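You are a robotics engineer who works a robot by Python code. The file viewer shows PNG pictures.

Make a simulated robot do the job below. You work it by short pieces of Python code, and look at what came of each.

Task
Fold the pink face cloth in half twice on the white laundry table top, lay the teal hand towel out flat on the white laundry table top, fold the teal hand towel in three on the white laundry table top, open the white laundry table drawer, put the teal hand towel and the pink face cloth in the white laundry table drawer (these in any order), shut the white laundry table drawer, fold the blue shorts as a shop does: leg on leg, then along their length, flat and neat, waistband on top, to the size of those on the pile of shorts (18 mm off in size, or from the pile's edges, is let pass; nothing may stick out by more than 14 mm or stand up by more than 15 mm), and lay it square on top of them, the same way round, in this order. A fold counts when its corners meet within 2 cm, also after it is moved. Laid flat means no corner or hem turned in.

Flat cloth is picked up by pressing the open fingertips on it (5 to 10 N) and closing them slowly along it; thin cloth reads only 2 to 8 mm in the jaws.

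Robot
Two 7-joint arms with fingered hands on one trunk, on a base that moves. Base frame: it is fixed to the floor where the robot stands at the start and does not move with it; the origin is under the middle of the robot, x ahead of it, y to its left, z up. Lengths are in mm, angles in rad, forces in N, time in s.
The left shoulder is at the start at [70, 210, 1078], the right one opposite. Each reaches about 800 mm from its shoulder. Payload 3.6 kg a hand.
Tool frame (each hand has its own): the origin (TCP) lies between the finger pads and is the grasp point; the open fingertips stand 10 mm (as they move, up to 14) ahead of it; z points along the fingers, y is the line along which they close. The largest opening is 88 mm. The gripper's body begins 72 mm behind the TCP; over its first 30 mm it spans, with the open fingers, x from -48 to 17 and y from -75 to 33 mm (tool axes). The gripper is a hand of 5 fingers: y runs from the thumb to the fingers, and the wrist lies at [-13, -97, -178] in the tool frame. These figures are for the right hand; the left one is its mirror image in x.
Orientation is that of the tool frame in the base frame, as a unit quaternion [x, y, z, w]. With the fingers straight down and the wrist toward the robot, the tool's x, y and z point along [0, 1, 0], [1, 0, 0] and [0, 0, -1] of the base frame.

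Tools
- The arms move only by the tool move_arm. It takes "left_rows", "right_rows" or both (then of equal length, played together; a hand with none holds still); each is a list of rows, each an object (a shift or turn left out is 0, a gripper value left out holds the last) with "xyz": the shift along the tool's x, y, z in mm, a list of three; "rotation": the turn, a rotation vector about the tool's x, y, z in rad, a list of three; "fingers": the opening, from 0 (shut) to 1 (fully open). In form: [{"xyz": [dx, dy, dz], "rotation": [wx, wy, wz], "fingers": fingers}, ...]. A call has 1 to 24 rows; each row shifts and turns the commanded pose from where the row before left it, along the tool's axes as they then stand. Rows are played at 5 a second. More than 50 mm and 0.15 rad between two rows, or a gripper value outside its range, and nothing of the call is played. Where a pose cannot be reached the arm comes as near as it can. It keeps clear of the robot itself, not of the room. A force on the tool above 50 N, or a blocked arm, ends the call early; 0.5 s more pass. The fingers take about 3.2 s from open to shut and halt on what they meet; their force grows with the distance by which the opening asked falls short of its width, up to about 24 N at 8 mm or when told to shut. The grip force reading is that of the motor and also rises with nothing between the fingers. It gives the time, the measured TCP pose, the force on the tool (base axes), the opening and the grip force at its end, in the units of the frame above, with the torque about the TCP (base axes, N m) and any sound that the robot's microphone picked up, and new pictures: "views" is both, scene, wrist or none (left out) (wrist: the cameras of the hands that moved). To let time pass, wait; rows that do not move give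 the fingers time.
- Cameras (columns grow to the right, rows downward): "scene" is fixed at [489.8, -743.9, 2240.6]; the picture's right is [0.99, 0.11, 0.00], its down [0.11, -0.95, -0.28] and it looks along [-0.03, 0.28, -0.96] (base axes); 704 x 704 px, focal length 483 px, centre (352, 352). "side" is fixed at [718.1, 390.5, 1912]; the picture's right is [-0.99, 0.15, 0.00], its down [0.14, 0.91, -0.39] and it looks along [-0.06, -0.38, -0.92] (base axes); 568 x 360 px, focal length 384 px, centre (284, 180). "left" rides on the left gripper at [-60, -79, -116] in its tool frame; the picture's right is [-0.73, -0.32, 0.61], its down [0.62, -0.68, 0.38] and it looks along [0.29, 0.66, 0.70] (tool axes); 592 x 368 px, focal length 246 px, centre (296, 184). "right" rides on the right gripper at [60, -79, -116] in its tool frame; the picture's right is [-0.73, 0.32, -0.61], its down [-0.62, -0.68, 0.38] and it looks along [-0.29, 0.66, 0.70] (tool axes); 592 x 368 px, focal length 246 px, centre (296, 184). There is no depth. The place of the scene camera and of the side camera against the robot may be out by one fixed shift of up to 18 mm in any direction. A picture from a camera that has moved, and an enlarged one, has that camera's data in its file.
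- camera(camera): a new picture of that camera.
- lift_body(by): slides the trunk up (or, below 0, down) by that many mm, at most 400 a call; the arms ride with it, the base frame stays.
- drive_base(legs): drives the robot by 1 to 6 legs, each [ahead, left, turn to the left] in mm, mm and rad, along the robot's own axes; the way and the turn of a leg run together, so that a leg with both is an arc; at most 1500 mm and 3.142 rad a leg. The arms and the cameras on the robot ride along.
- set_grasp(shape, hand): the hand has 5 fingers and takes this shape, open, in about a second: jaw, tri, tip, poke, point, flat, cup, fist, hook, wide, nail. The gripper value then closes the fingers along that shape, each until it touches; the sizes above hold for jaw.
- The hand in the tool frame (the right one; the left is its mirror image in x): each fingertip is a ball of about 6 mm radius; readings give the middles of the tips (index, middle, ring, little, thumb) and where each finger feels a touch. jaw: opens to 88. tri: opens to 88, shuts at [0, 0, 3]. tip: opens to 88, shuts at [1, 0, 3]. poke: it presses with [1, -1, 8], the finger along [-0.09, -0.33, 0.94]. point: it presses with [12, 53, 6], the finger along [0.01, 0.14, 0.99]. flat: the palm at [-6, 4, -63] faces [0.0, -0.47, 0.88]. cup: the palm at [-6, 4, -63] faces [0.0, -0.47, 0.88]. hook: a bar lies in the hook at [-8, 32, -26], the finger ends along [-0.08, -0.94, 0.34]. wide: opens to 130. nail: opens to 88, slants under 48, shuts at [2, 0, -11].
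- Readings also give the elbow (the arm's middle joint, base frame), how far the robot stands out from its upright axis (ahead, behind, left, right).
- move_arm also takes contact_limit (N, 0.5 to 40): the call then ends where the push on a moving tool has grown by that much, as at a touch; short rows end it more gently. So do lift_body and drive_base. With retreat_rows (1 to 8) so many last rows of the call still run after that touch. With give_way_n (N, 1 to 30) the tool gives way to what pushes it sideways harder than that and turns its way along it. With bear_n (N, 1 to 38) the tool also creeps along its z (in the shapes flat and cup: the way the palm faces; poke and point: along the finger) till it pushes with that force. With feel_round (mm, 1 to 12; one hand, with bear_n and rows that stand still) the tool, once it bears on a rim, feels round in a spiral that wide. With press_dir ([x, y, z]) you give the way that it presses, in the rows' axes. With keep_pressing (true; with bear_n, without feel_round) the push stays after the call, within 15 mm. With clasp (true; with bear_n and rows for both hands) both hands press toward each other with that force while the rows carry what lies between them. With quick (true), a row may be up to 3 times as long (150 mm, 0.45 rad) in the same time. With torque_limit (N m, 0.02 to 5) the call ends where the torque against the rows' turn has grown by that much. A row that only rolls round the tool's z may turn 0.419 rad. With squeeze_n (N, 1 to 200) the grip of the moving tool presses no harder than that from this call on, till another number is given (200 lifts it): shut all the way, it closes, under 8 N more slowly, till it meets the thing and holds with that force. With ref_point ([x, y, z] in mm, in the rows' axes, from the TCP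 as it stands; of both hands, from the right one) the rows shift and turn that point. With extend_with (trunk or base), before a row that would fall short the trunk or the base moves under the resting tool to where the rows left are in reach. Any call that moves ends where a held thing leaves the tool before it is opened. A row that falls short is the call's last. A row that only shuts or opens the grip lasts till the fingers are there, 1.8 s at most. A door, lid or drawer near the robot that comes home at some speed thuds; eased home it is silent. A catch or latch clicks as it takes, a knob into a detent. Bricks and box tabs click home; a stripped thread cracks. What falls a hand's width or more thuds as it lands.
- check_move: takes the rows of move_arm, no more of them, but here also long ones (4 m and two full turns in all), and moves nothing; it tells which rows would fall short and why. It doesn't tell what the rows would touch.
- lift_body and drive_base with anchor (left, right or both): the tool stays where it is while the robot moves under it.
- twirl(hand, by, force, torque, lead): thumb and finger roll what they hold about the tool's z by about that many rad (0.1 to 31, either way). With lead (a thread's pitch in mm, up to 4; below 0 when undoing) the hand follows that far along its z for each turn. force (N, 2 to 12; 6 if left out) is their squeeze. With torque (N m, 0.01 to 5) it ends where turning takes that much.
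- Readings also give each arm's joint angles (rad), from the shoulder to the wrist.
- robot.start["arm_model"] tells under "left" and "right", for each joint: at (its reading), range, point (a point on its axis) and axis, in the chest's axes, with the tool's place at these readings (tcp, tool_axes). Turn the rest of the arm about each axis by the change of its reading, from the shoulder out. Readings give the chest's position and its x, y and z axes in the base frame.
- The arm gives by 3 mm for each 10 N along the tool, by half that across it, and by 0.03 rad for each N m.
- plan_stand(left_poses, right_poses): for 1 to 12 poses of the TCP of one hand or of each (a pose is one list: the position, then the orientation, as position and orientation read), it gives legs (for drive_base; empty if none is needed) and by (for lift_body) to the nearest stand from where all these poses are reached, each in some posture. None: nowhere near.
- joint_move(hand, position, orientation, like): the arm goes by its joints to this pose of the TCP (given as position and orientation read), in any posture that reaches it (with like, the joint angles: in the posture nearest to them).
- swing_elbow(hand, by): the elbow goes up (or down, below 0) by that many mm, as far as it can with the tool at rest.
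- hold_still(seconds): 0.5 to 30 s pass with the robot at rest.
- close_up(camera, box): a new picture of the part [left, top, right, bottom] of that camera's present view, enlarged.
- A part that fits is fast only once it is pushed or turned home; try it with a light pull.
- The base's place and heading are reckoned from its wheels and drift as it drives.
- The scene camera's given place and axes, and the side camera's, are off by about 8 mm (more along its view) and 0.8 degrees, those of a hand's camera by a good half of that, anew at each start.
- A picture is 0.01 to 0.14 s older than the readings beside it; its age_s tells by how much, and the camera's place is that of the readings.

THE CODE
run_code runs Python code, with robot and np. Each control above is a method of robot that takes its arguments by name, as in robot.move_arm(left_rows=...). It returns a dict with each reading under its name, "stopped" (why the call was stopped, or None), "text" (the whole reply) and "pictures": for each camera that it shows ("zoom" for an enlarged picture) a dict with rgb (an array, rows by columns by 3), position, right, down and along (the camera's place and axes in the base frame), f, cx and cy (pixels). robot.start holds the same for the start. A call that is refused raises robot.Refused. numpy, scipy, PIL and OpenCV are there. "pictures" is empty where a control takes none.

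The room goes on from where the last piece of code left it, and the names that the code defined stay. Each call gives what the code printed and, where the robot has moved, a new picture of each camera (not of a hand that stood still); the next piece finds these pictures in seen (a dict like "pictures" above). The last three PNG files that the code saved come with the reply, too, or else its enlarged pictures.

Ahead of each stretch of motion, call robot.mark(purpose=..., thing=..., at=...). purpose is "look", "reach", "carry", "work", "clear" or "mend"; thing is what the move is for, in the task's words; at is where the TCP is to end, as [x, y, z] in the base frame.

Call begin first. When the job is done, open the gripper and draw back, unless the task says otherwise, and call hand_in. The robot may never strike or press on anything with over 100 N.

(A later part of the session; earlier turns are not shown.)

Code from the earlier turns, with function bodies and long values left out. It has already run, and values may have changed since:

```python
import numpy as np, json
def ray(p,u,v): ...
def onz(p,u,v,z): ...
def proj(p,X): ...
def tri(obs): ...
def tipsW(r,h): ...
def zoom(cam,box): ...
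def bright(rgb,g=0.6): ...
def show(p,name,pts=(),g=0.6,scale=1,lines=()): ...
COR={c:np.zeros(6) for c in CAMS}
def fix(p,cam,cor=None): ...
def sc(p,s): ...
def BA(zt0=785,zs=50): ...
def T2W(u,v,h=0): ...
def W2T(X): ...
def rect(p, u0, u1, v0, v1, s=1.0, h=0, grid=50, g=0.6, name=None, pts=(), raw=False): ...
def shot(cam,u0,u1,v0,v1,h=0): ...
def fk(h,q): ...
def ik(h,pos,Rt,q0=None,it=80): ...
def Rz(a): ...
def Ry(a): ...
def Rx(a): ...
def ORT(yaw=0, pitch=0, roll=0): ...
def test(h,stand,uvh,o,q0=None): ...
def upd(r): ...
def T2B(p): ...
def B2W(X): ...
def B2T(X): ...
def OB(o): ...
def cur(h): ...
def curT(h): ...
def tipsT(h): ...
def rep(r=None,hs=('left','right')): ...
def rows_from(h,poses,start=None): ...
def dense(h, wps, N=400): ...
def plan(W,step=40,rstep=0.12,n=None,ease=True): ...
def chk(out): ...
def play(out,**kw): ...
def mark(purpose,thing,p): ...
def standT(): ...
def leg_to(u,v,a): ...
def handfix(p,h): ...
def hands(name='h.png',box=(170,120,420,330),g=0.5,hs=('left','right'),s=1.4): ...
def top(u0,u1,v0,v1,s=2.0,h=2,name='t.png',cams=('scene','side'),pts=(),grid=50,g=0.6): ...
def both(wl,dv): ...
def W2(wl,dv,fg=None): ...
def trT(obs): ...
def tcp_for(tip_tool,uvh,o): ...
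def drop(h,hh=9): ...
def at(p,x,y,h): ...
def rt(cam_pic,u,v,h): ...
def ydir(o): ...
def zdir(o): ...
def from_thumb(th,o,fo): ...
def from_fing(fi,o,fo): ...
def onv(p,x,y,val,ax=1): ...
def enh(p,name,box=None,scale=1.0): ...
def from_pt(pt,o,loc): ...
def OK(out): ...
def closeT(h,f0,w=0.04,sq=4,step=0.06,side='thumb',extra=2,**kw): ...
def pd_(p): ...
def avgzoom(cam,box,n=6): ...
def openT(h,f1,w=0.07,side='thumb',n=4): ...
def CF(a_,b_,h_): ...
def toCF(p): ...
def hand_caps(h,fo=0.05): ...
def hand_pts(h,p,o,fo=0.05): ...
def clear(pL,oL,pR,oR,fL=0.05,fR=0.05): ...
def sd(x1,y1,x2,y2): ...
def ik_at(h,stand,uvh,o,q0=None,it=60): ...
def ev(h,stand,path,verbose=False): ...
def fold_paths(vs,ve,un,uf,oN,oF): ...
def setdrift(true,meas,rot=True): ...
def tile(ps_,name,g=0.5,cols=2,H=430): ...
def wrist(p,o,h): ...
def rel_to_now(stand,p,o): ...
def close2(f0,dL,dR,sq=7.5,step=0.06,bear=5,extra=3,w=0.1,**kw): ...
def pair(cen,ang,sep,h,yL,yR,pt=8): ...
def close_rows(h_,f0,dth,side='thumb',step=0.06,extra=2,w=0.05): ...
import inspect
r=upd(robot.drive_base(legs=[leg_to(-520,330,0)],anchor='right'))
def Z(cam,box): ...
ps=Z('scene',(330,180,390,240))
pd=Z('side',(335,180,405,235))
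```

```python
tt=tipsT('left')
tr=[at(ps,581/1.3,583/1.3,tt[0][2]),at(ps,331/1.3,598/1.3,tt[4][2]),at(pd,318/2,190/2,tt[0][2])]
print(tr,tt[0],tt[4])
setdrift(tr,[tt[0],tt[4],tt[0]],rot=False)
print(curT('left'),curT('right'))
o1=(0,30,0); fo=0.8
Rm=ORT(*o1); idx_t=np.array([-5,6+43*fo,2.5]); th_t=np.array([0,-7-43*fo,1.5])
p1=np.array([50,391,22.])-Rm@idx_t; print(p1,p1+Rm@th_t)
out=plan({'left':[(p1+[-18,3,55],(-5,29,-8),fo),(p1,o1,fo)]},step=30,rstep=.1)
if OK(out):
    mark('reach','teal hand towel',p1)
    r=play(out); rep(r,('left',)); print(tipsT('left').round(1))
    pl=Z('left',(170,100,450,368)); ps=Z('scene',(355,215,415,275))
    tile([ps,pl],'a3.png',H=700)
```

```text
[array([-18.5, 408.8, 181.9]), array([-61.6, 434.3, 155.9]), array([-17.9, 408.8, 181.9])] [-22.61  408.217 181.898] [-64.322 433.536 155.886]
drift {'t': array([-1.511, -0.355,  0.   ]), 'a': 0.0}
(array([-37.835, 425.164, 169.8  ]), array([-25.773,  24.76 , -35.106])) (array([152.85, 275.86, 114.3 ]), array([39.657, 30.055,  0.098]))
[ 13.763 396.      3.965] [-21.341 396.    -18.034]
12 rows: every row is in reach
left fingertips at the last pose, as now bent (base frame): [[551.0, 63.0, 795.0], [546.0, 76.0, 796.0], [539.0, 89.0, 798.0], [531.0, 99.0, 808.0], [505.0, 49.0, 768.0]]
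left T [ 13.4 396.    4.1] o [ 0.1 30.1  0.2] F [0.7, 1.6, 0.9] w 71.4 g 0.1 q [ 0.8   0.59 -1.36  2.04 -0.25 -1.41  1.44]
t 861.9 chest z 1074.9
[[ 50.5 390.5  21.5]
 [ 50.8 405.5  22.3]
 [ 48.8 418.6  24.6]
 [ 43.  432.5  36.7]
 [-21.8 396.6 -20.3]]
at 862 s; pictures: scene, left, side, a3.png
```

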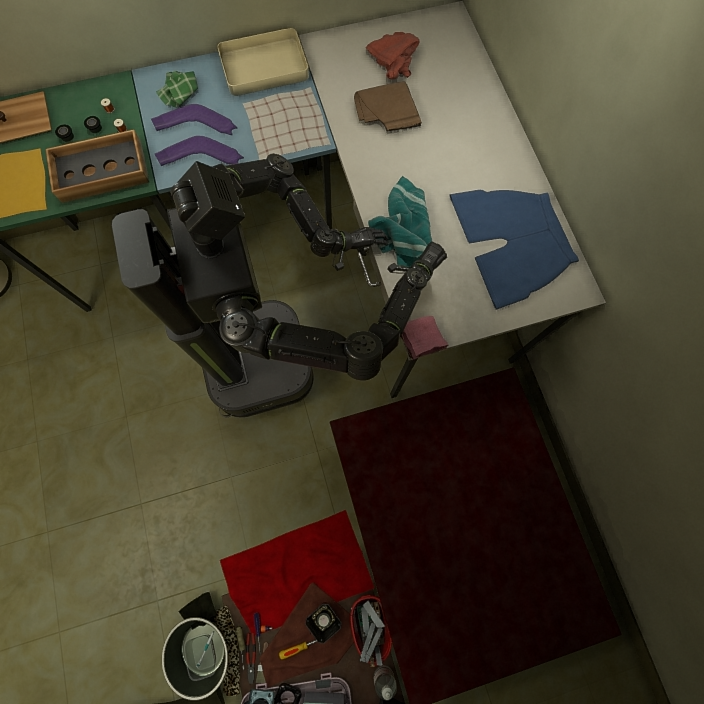

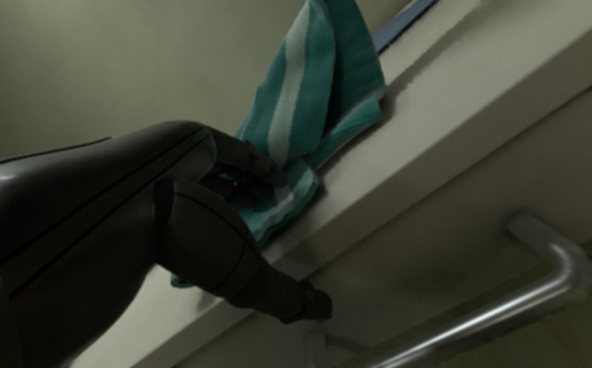

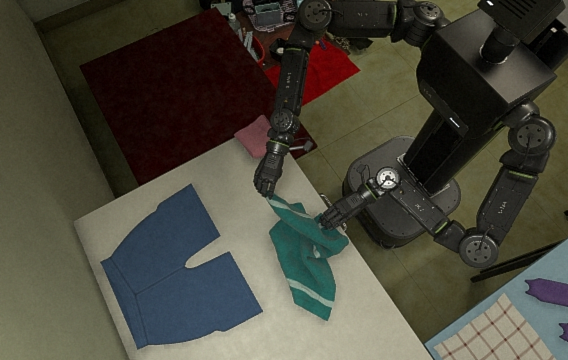

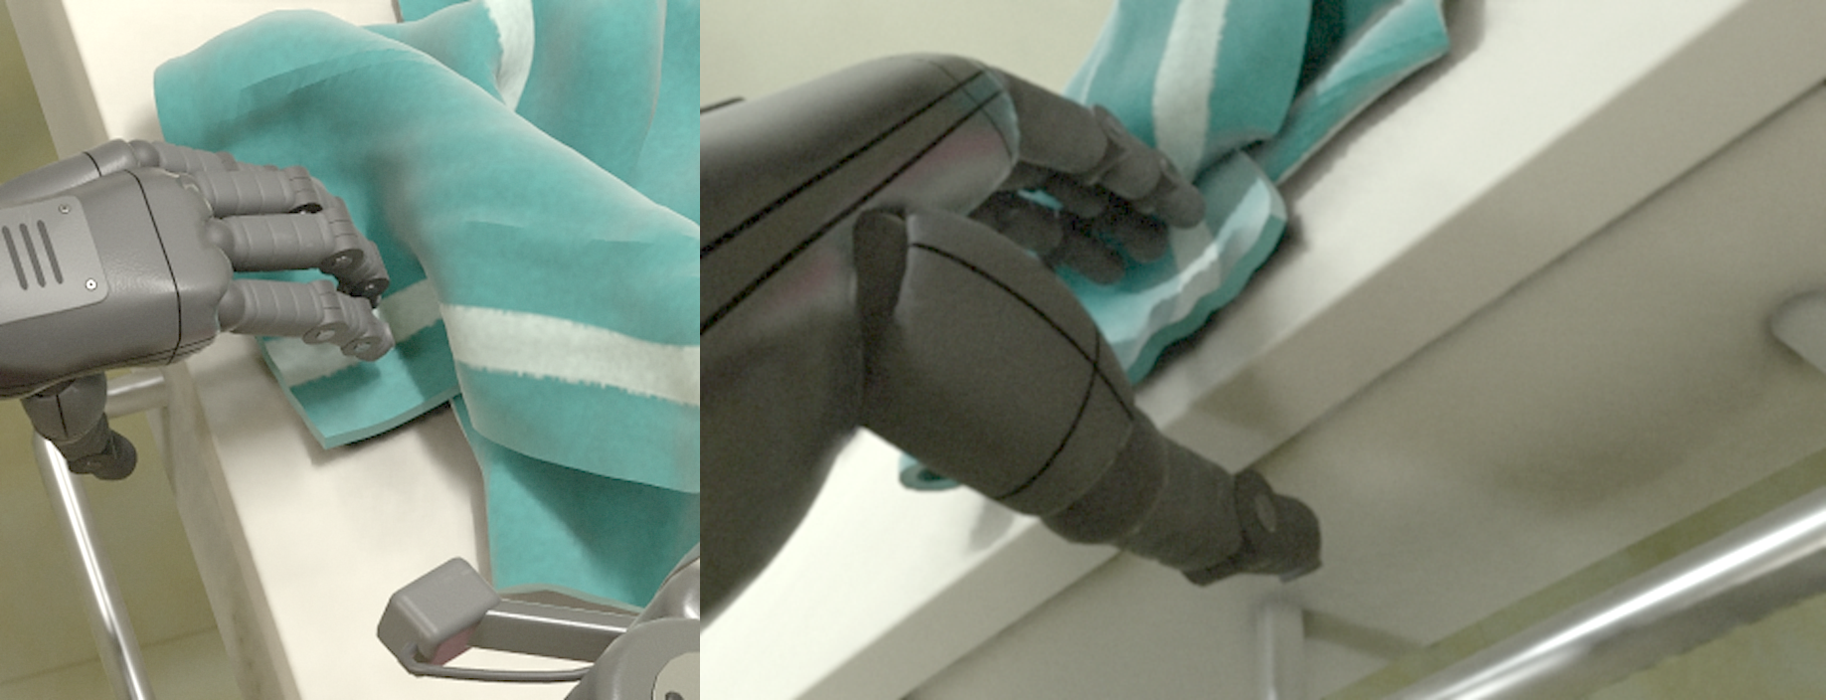

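```python
idx_t=ORT(*curT('left')[1]).T@(tipsT('left')[0]-curT('left')[0])
poses=[]
def pose_idx(ip,o_): return (T2B(np.array(ip,float)-ORT(*o_)@idx_t),OB(o_),None)
poses.append(pose_idx((50.5,390.5,13.5),(0,30,0)))
for i_ in range(4): poses.append(poses[0])
for t_ in np.linspace(0,1,9)[1:]:
    s_=3*t_**2-2*t_**3
    poses.append(pose_idx((50.5-44.5*s_,390.5+8*s_,13.5),(-30*s_,30,0)))
rows=rows_from('left',poses)
print(max(np.linalg.norm(r_['rotation']) for r_ in rows))
if OK({'left_rows':rows}):
    mark('work','teal hand towel',np.array([6,398,13.5])-ORT(-30,30,0)@idx_t)
    r=upd(robot.move_arm(left_rows=rows,bear_n=3,press_dir=pd_(30))); rep(r,('left',)); print(tipsT('left').round(1))
    pl=Z('left',(170,100,450,368)); ps=Z('scene',(350,215,410,275))
    tile([ps,pl],'a3.png',H=700)
    top(-70,120,320,500,s=4,h=6,name='a1.png',grid=20)
```

```text
0.09612661494092051
13 rows: every row is in reach
left fingertips at the last pose, as now bent (base frame): [[518.0, 58.0, 794.0], [520.0, 72.0, 794.0], [520.0, 86.0, 797.0], [516.0, 100.0, 809.0], [447.0, 72.0, 753.0]]
left T [-23.4 421.7  -8. ] o [-30.1  30.1   0.1] F [0.7, 1.4, 2.3] w 72.6 g 0.0 q [ 0.82  0.96 -1.42  2.14 -0.18 -0.7   1.33]
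t 865.2 chest z 1074.9
[[  6.9 397.6   9.8]
 [ 13.7 410.7  10.5]
 [ 18.6 423.5  12.5]
 [ 20.5 438.4  24.5]
 [-53.6 439.9 -32.4]]
at 865 s; pictures: scene, left, side, a3.png, a1.png
```

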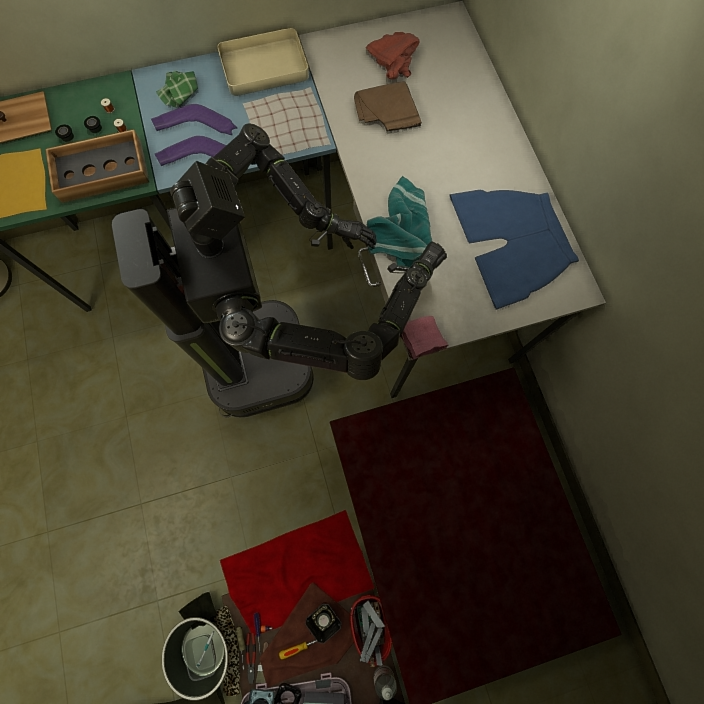

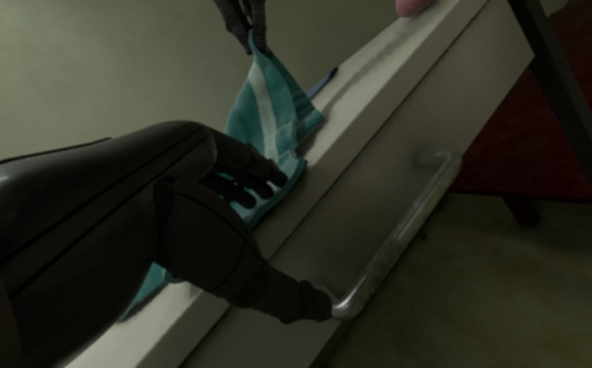

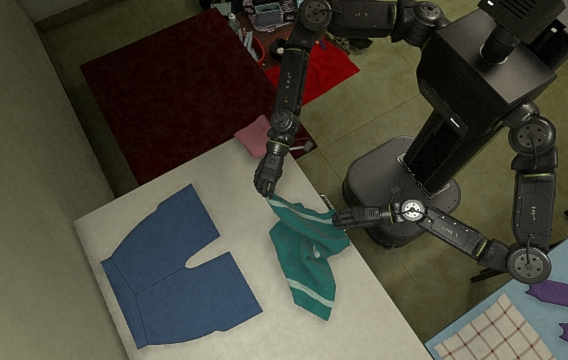

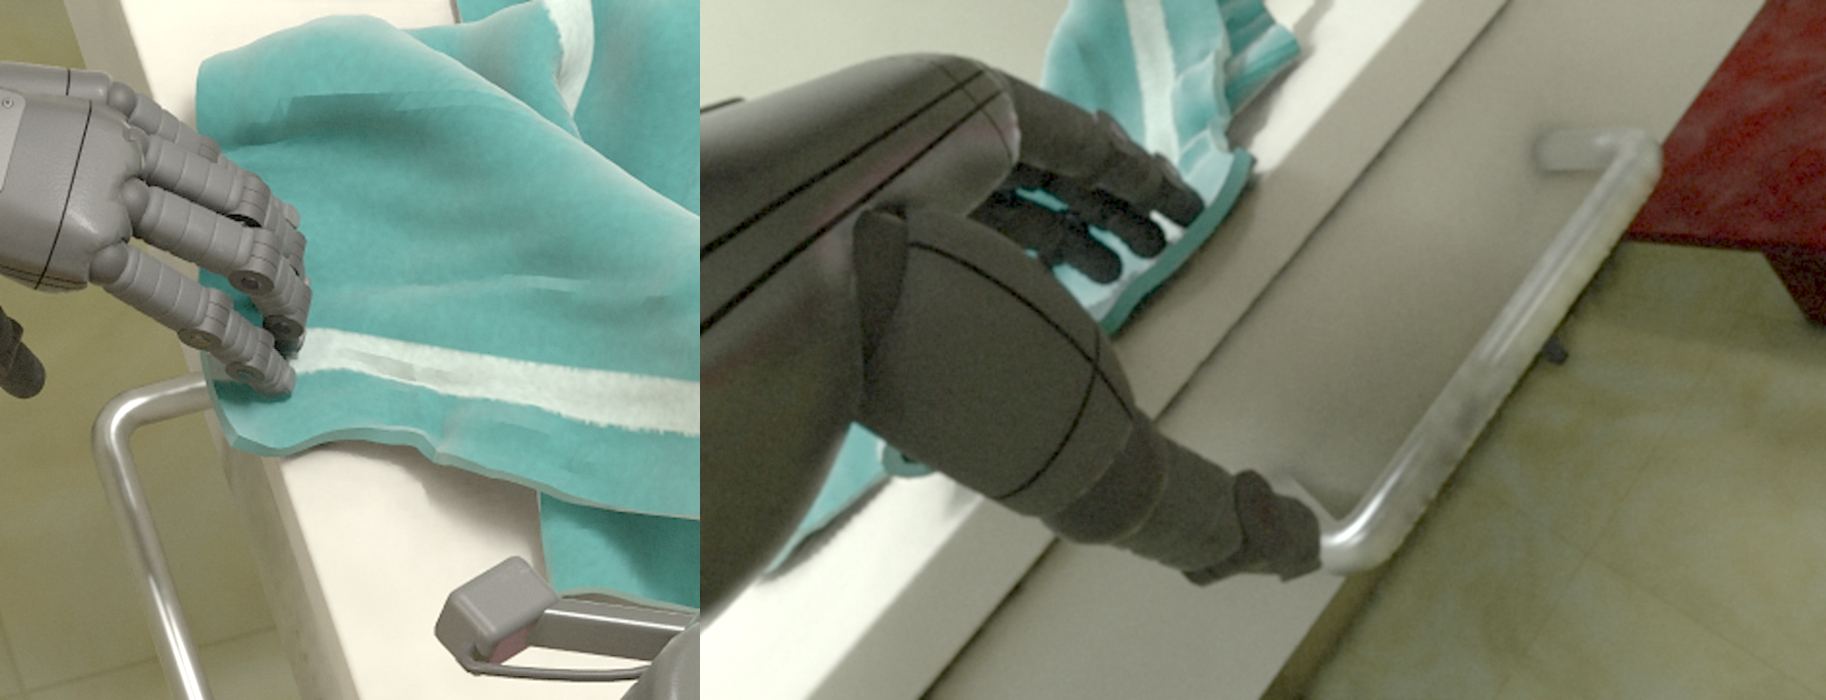

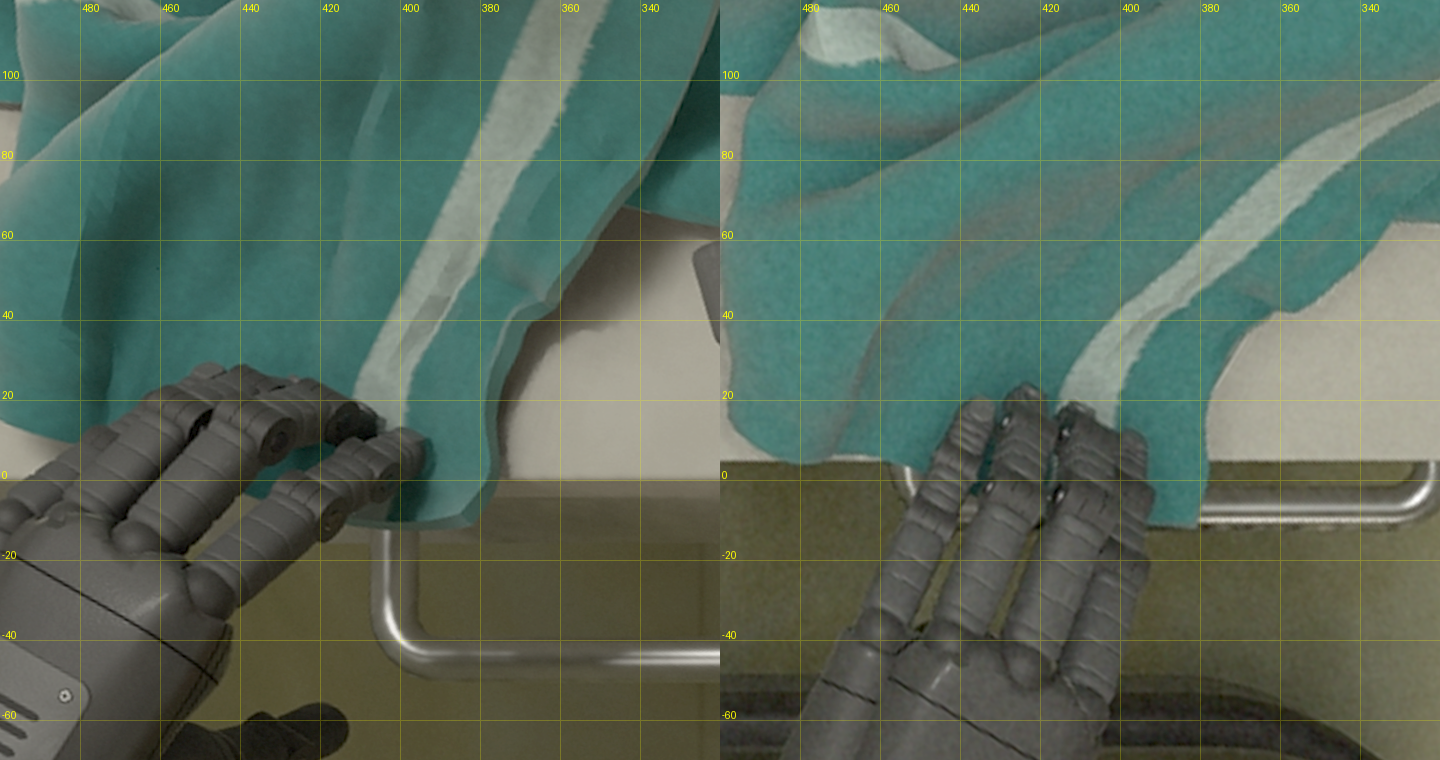

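```python
ip=tipsT('left')[0]
poses=[pose_idx((ip[0]-7*s_,ip[1]+1*s_,ip[2]),(-30-6*s_,30,0)) for s_ in (.33,.66,1)]
rows=rows_from('left',poses)
if OK({'left_rows':rows}):
    r=upd(robot.move_arm(left_rows=rows,bear_n=3,press_dir=pd_(30))); print(tipsT('left').round(1))
    o2=(0,55,0); p2=from_thumb((-12,397,-16),o2,0.5); pc=curT('left')[0]
    out=plan({'left':[(pc+[0,0,14],(-35,31,0),None),((pc+p2)/2+[-8,0,10],(-18,43,0),0.65),(p2,o2,0.5)]},step=15,rstep=.1)
    if OK(out):
        mark('reach','teal hand towel',p2)
        r=play(out); rep(r,('left',)); print(tipsT('left').round(1))
        pl=Z('left',(170,100,450,368)); ps=Z('scene',(350,215,410,275))
        tile([ps,pl],'a3.png',H=700)
        top(-70,120,320,500,s=4,h=6,name='a1.png',grid=20)
```

```text
3 rows: every row is in reach
left fingertips at the last pose, as now bent (base frame): [[513.0, 56.0, 789.0], [516.0, 70.0, 790.0], [517.0, 84.0, 793.0], [515.0, 98.0, 804.0], [443.0, 77.0, 749.0]]
[[ -1.4 399.8   8.9]
 [  9.1 411.1  10.3]
 [ 14.9 422.7  12.1]
 [ 18.4 437.3  24.1]
 [-55.2 446.3 -32.9]]
11 rows: every row is in reach
left fingertips at the last pose, as now bent (base frame): [[541.0, 60.0, 819.0], [536.0, 73.0, 820.0], [528.0, 85.0, 822.0], [514.0, 93.0, 830.0], [495.0, 46.0, 753.0]]
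left T [  2.4 396.4   8.6] o [ 0.1 54.4 -0.4] F [0.2, 1.9, 0.7] w 44.7 g 0.0 q [ 0.44  0.55 -1.21  1.97 -0.99 -1.22  1.55]
t 869.7 chest z 1075.1
[[ 21.3 390.6  29.7]
 [ 20.6 405.7  29.5]
 [ 18.2 419.4  31.2]
 [ 11.5 432.8  38.8]
 [-11.7 396.6 -16.7]]
at 870 s; pictures: scene, left, side, a3.png, a1.png
```

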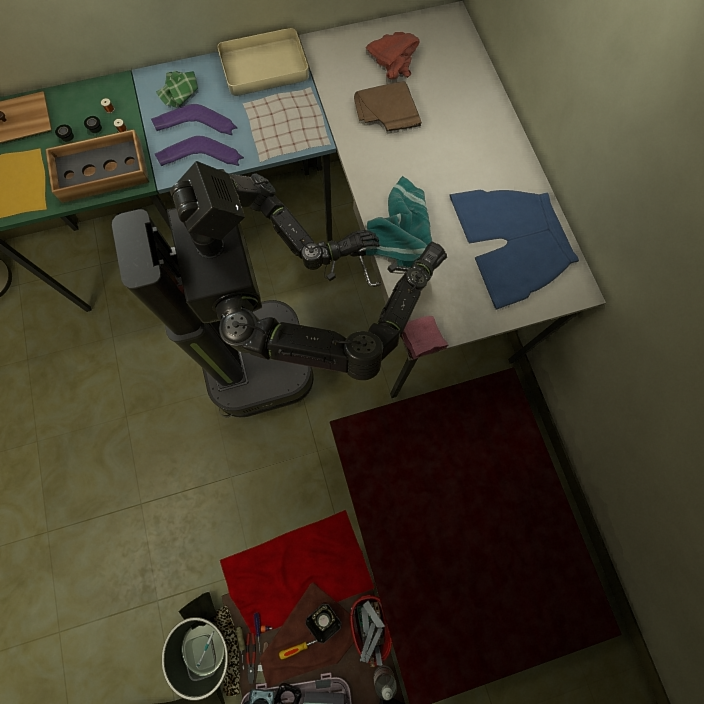

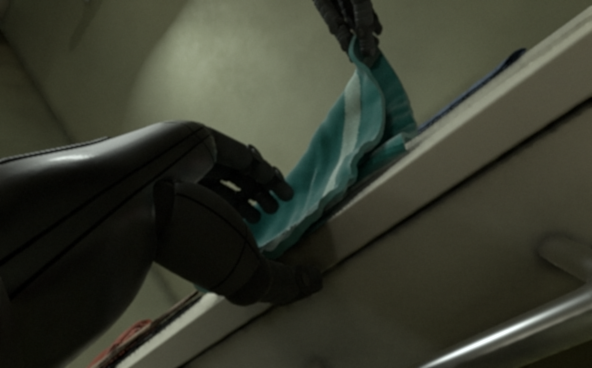

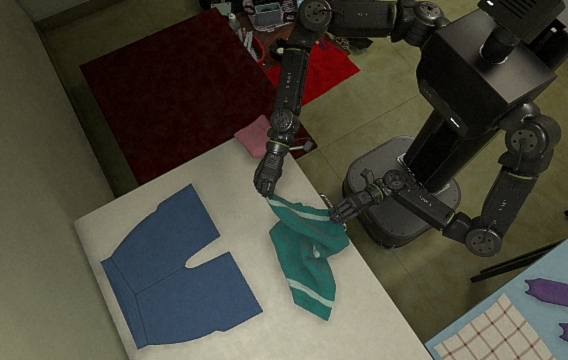

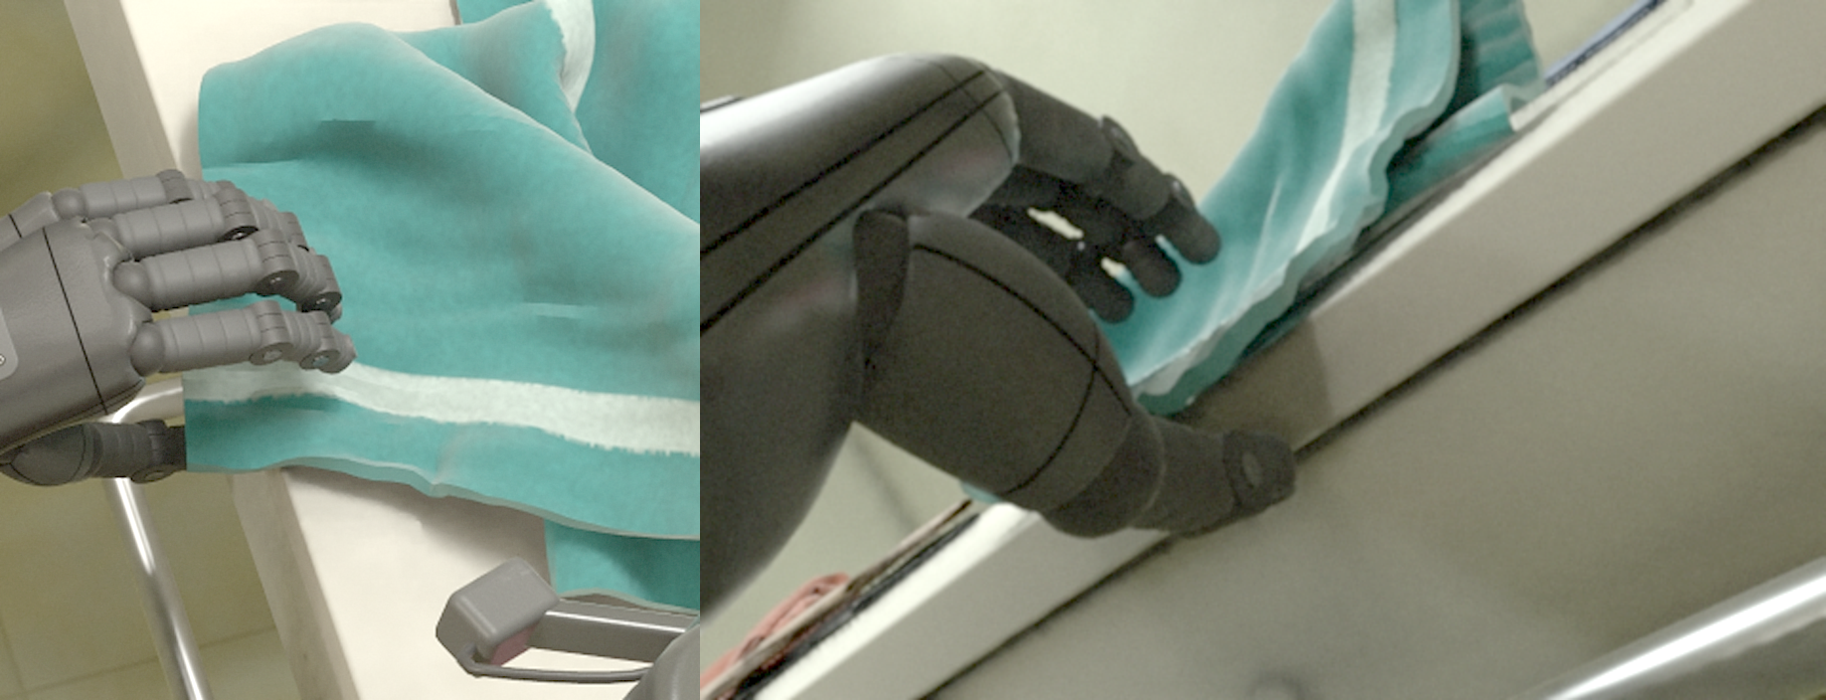

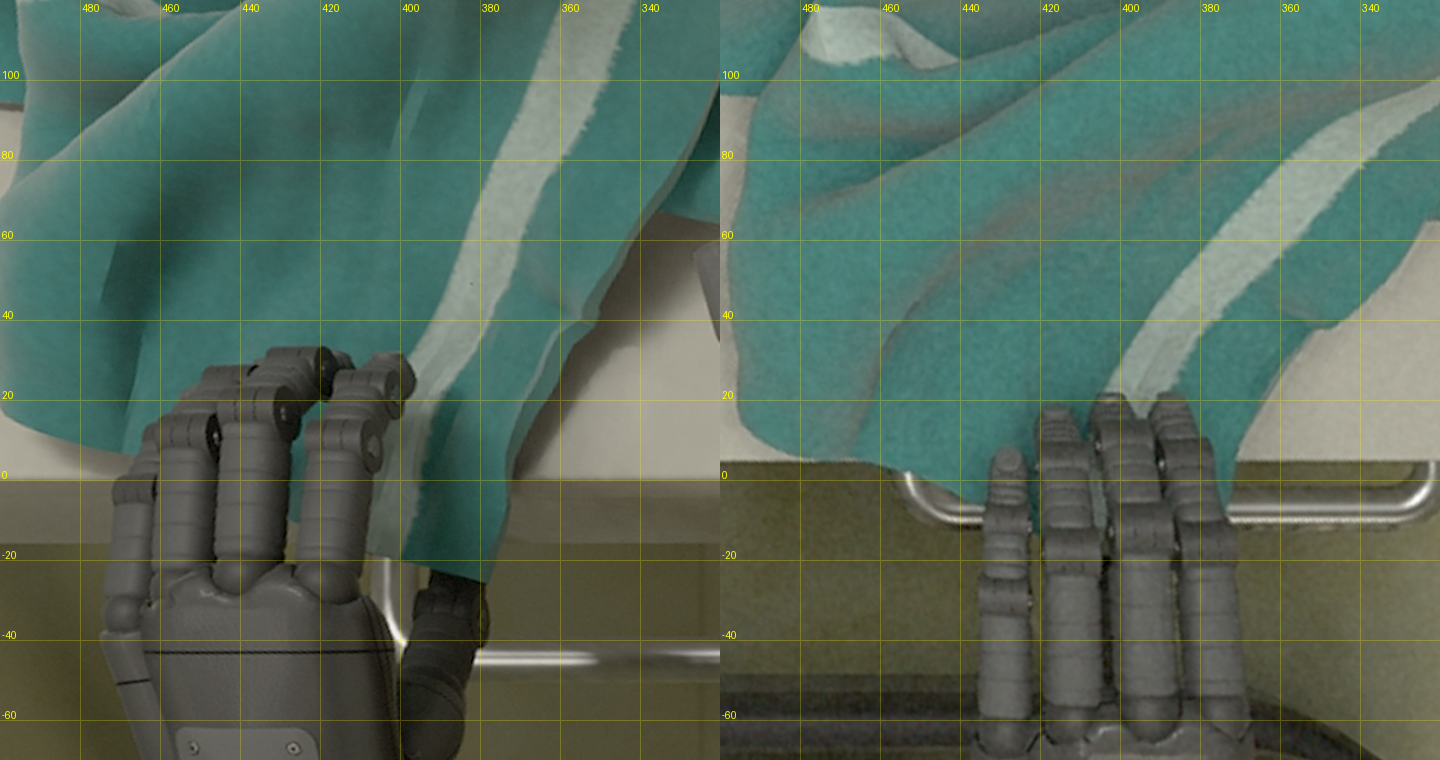

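```python
o2=(3,55,0); p2=from_thumb((-7,393,-12),o2,0.5)
rows=rows_from('left',[(T2B(p2),OB(o2),None)])
cr=close_rows('left',0.5,(1.5,0,11))
if OK({'left_rows':rows+cr}):
    mark('reach','teal hand towel',(0,393,6))
    r=upd(robot.move_arm(left_rows=rows+cr,squeeze_n=6)); rep(r,('left',)); print(tipsT('left').round(1))
    print([l_ for l_ in r['text'].split('\n') if 'touch' in l_])
    pl=Z('left',(200,130,400,300)); ps=Z('scene',(355,230,395,270))
    tile([ps,pl],'a3.png',H=700)
```

```text
12 rows: every row is in reach
left fingertips at the last pose, as now bent (base frame): [[531.0, 53.0, 809.0], [525.0, 66.0, 809.0], [517.0, 77.0, 811.0], [504.0, 86.0, 818.0], [500.0, 44.0, 762.0]]
left T [ -3.  394.    8.1] o [ 2.8 55.2  0.5] F [0.8, 0.9, 2.6] w 5.7 g 6.1 q [ 0.32  0.46 -1.09  1.95 -1.08 -1.19  1.48]
t 872.8 chest z 1074.4
[[  3.9 388.9  12.1]
 [  3.  403.3  12.9]
 [ -2.4 416.8  10.3]
 [-10.3 430.4  18. ]
 [ -6.5 393.6   0.7]]
[]
at 873 s; pictures: scene, left, side, a3.png
```

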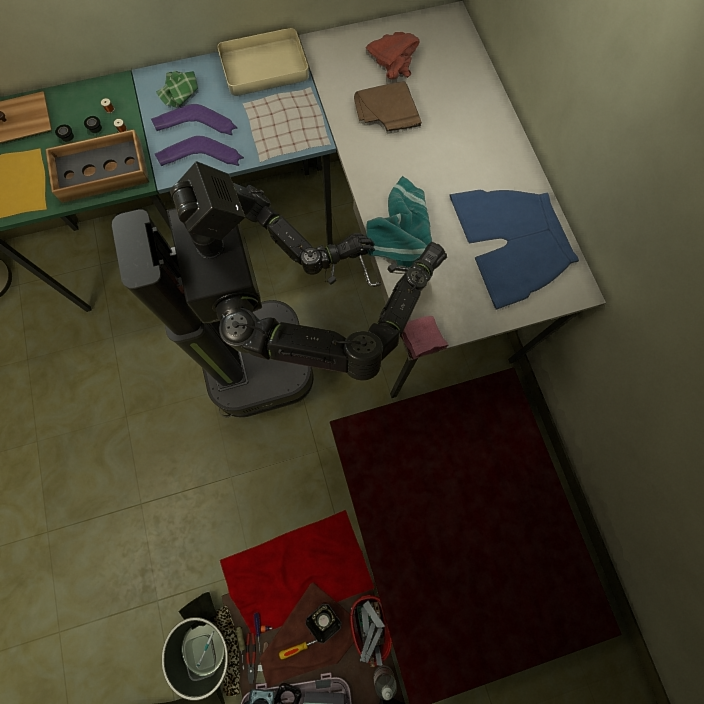

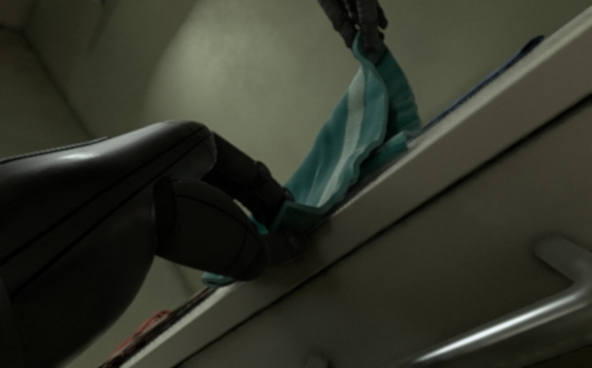

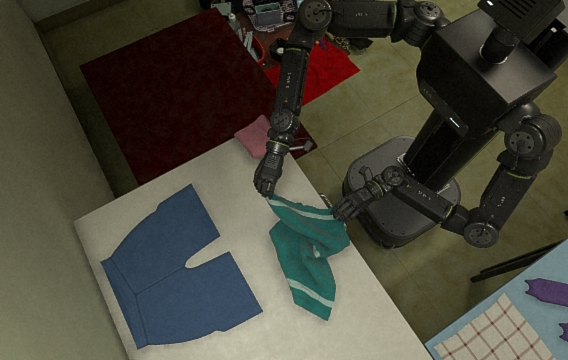

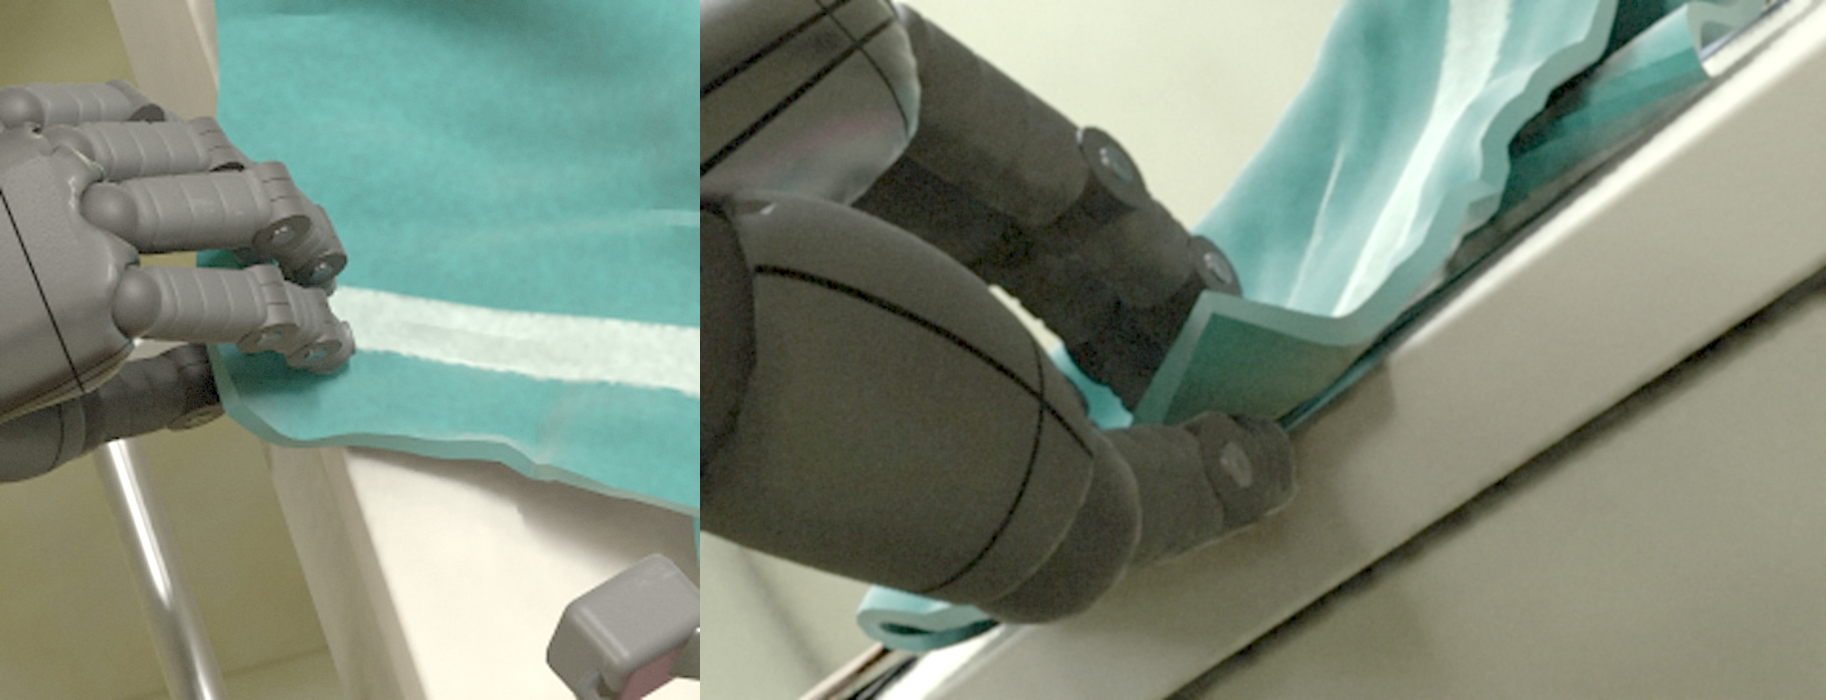

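```python
st=standT(); print(st)
VC=345
for cz in (1074,1170):
    s4=(st[0],st[1],st[2],cz)
    print(cz,'L',[float(round(ev('left',s4,[((uu,VC+117,hh),(0,pp,-55))]),2)) for uu,hh,pp in ((165,490,20),(10,310,25),(150,170,0),(150,170,25),(60,90,45),(0,30,60))],
      'R',[float(round(ev('right',s4,[((uu,VC-117,hh),(0,pp,25))]),2)) for uu,hh,pp in ((165,490,20),(10,310,25),(150,170,0),(150,170,25),(60,90,45),(0,30,60))])
out=plan({'left':[((-6,396,40),(0,52,-5),None),((55,425,190),(0,35,-35),None),((160,VC+116,490),(0,22,-55),None)],
          'right':[((152,272,130),(36,30,3),None),((150,250,230),(20,28,14),None),((160,VC-116,490),(0,22,25),None)]},step=35,rstep=.11)
print(OK(out))
```

```text
[-512.057  329.814   -0.   ]
1074 L [0.44, 0.39, 0.62, 0.74, 0.78, 0.84] R [0.32, 0.31, 0.44, 0.53, 0.48, 0.53]
1170 L [0.57, 0.38, 0.72, 0.88, 1.0, 0.59] R [0.42, 0.23, 0.5, 0.65, 0.71, 0.72]
20 rows: every row is in reach
left fingertips at the last pose, as now bent (base frame): [[642.0, 172.0, 1275.0], [644.0, 181.0, 1265.0], [640.0, 190.0, 1253.0], [637.0, 207.0, 1250.0], [629.0, 171.0, 1266.0]]
right fingertips at the last pose, as now bent (base frame): [[727.0, -32.0, 1270.0], [733.0, -45.0, 1263.0], [737.0, -57.0, 1260.0], [742.0, -73.0, 1264.0], [718.0, -41.0, 1263.0]]
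True
at 873 s; pictures: scene, side
```

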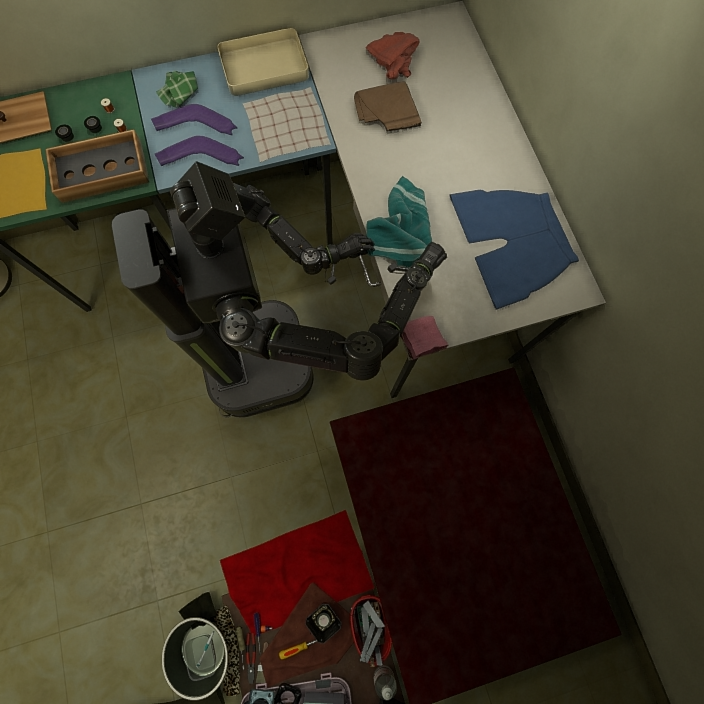

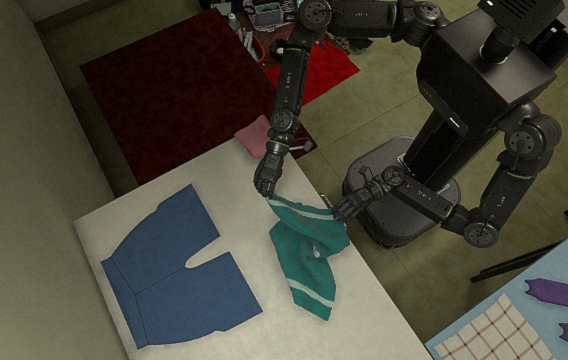

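```python
mark('work','teal hand towel',(160,VC+116,490))
r=play(out); rep(r)
ps=Z('scene',(350,130,490,300)); pd=Z('side',(230,150,390,310)); pl=Z('left',(100,0,592,368)); pr=Z('right',(0,0,492,368))
tile([ps,pd,pl,pr],'a3.png',H=600)
```

```text
left T [158.8 461.3 490.4] o [  0.1  22.2 -55.2] F [1.1, 1.4, 1.0] w 3.6 g 5.6 q [ 1.68  0.56 -0.81  1.12  1.55 -0.99  0.66]
right T [159.7 228.9 490.3] o [-0.2 22.2 25.1] F [0.2, -0.9, -0.8] w 0.0 g 6.0 q [ 2.37  0.44 -2.    1.07  1.98 -0.79  0.71]
t 878.2 chest z 1074.6
at 879 s; pictures: scene, right, left, side, a3.png
```

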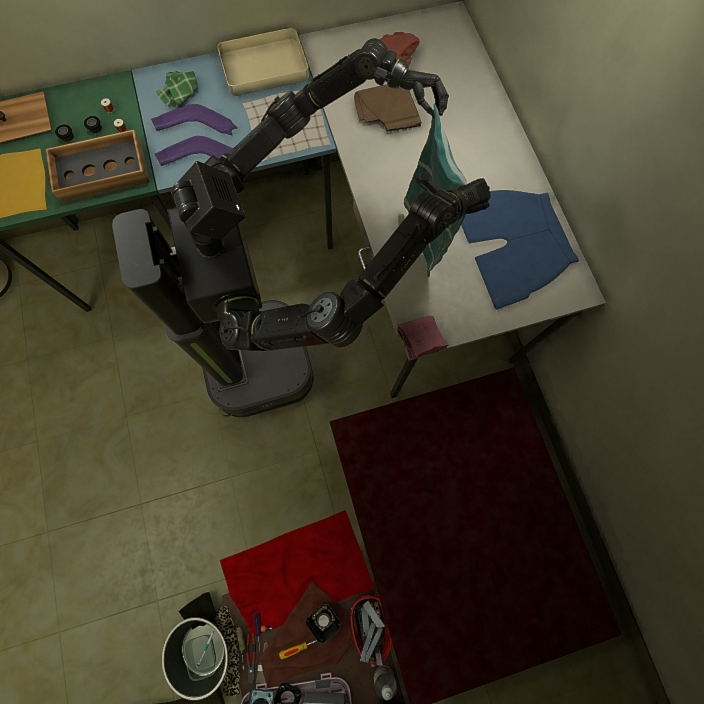

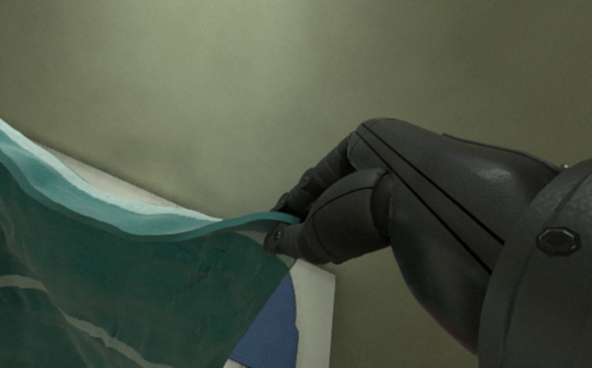

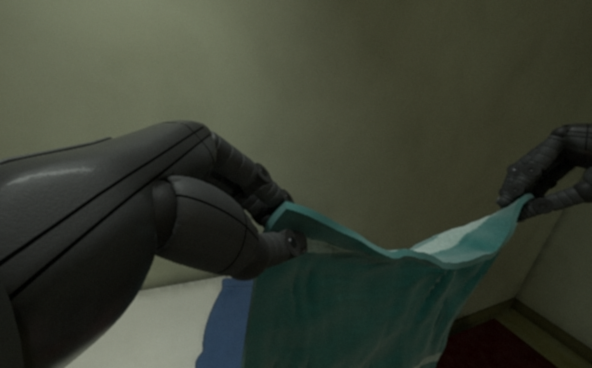

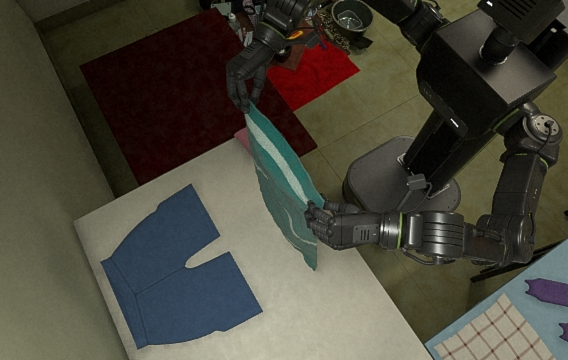

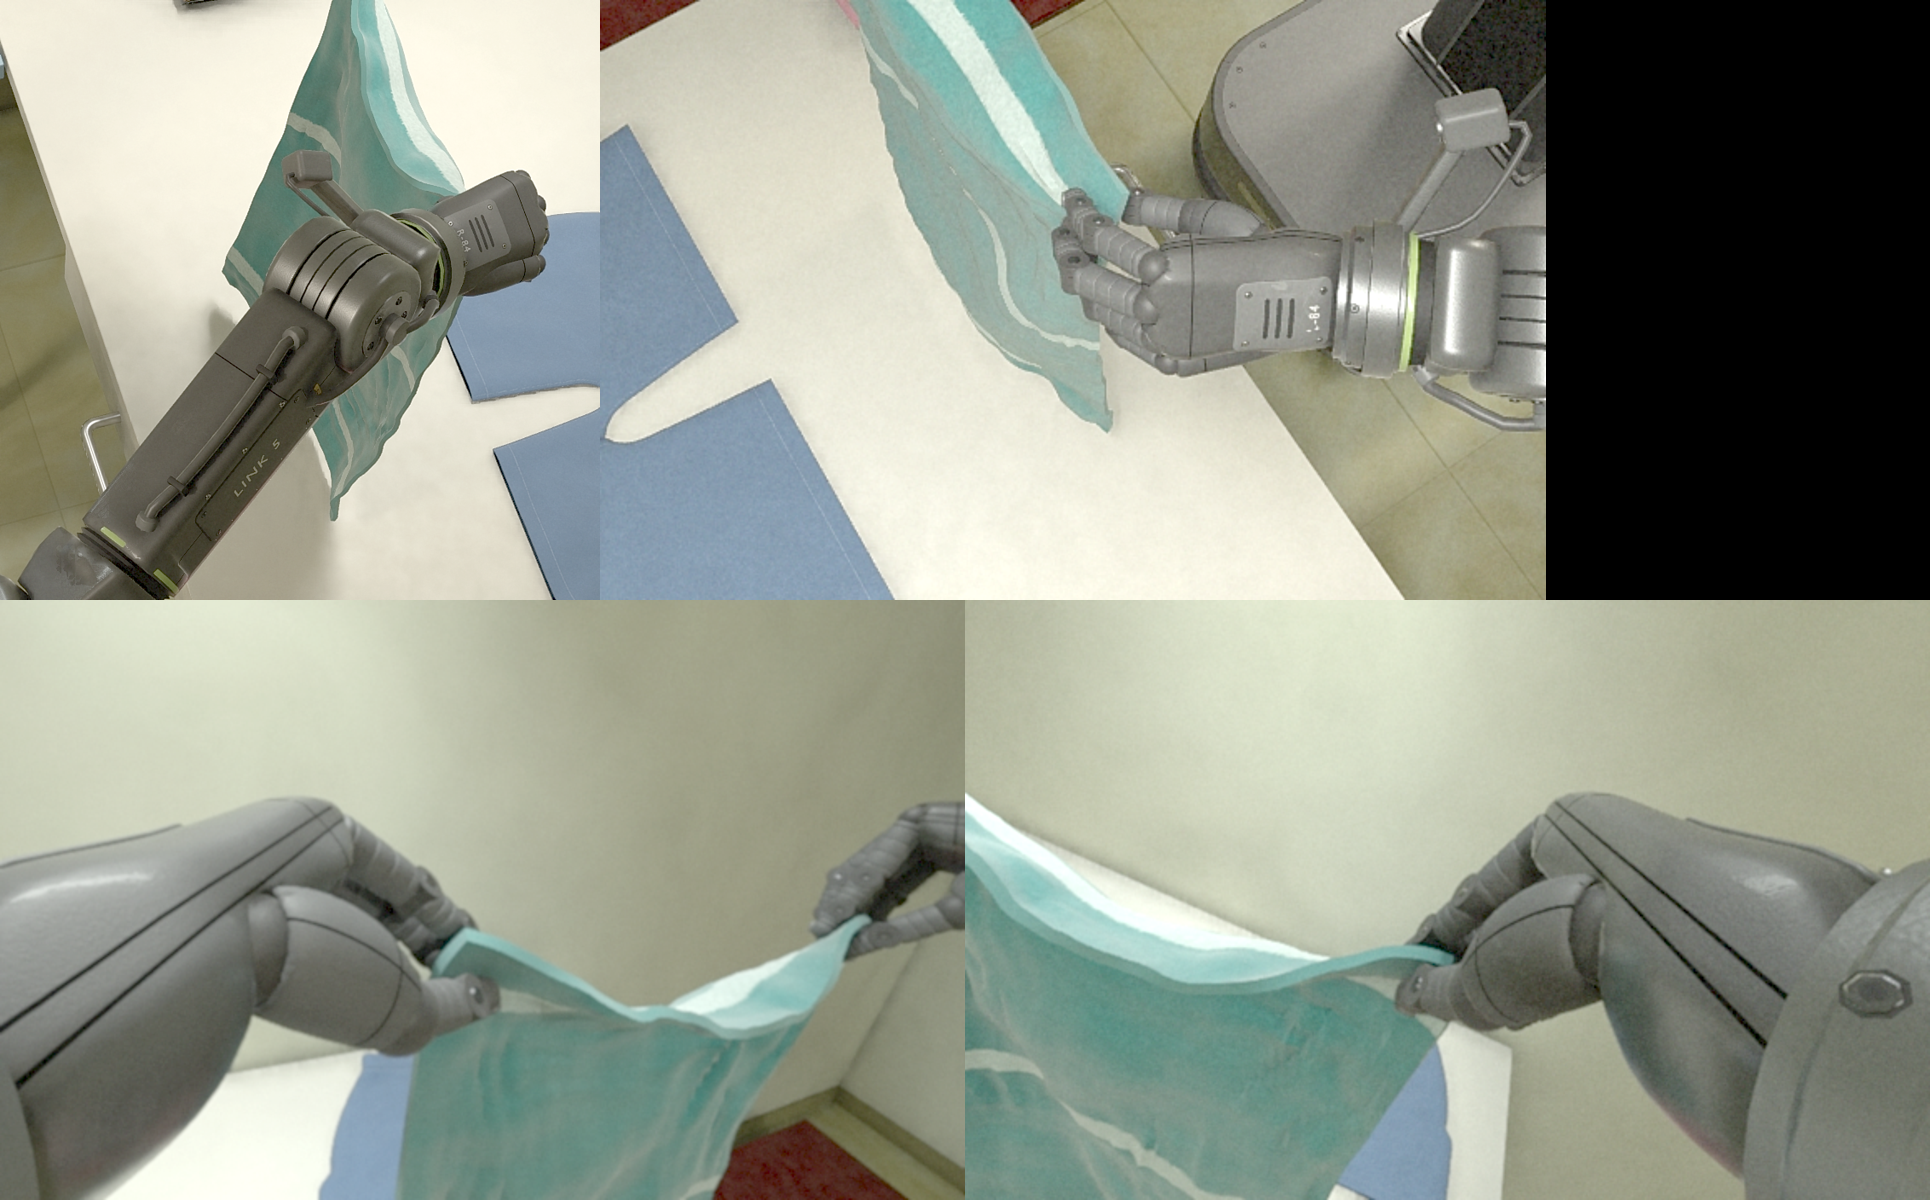

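```python
ps=avgzoom('scene',(385,165,455,285),3); pd=avgzoom('side',(250,190,340,285),3)
show(ps,'a1.png',scale=1.5); show(pd,'a2.png',scale=2.5)
print(ps['rgb'].shape,pd['rgb'].shape)
```

```text
(704, 704, 3) (360, 568, 3)
at 881 s; pictures: a1.png, a2.png
```

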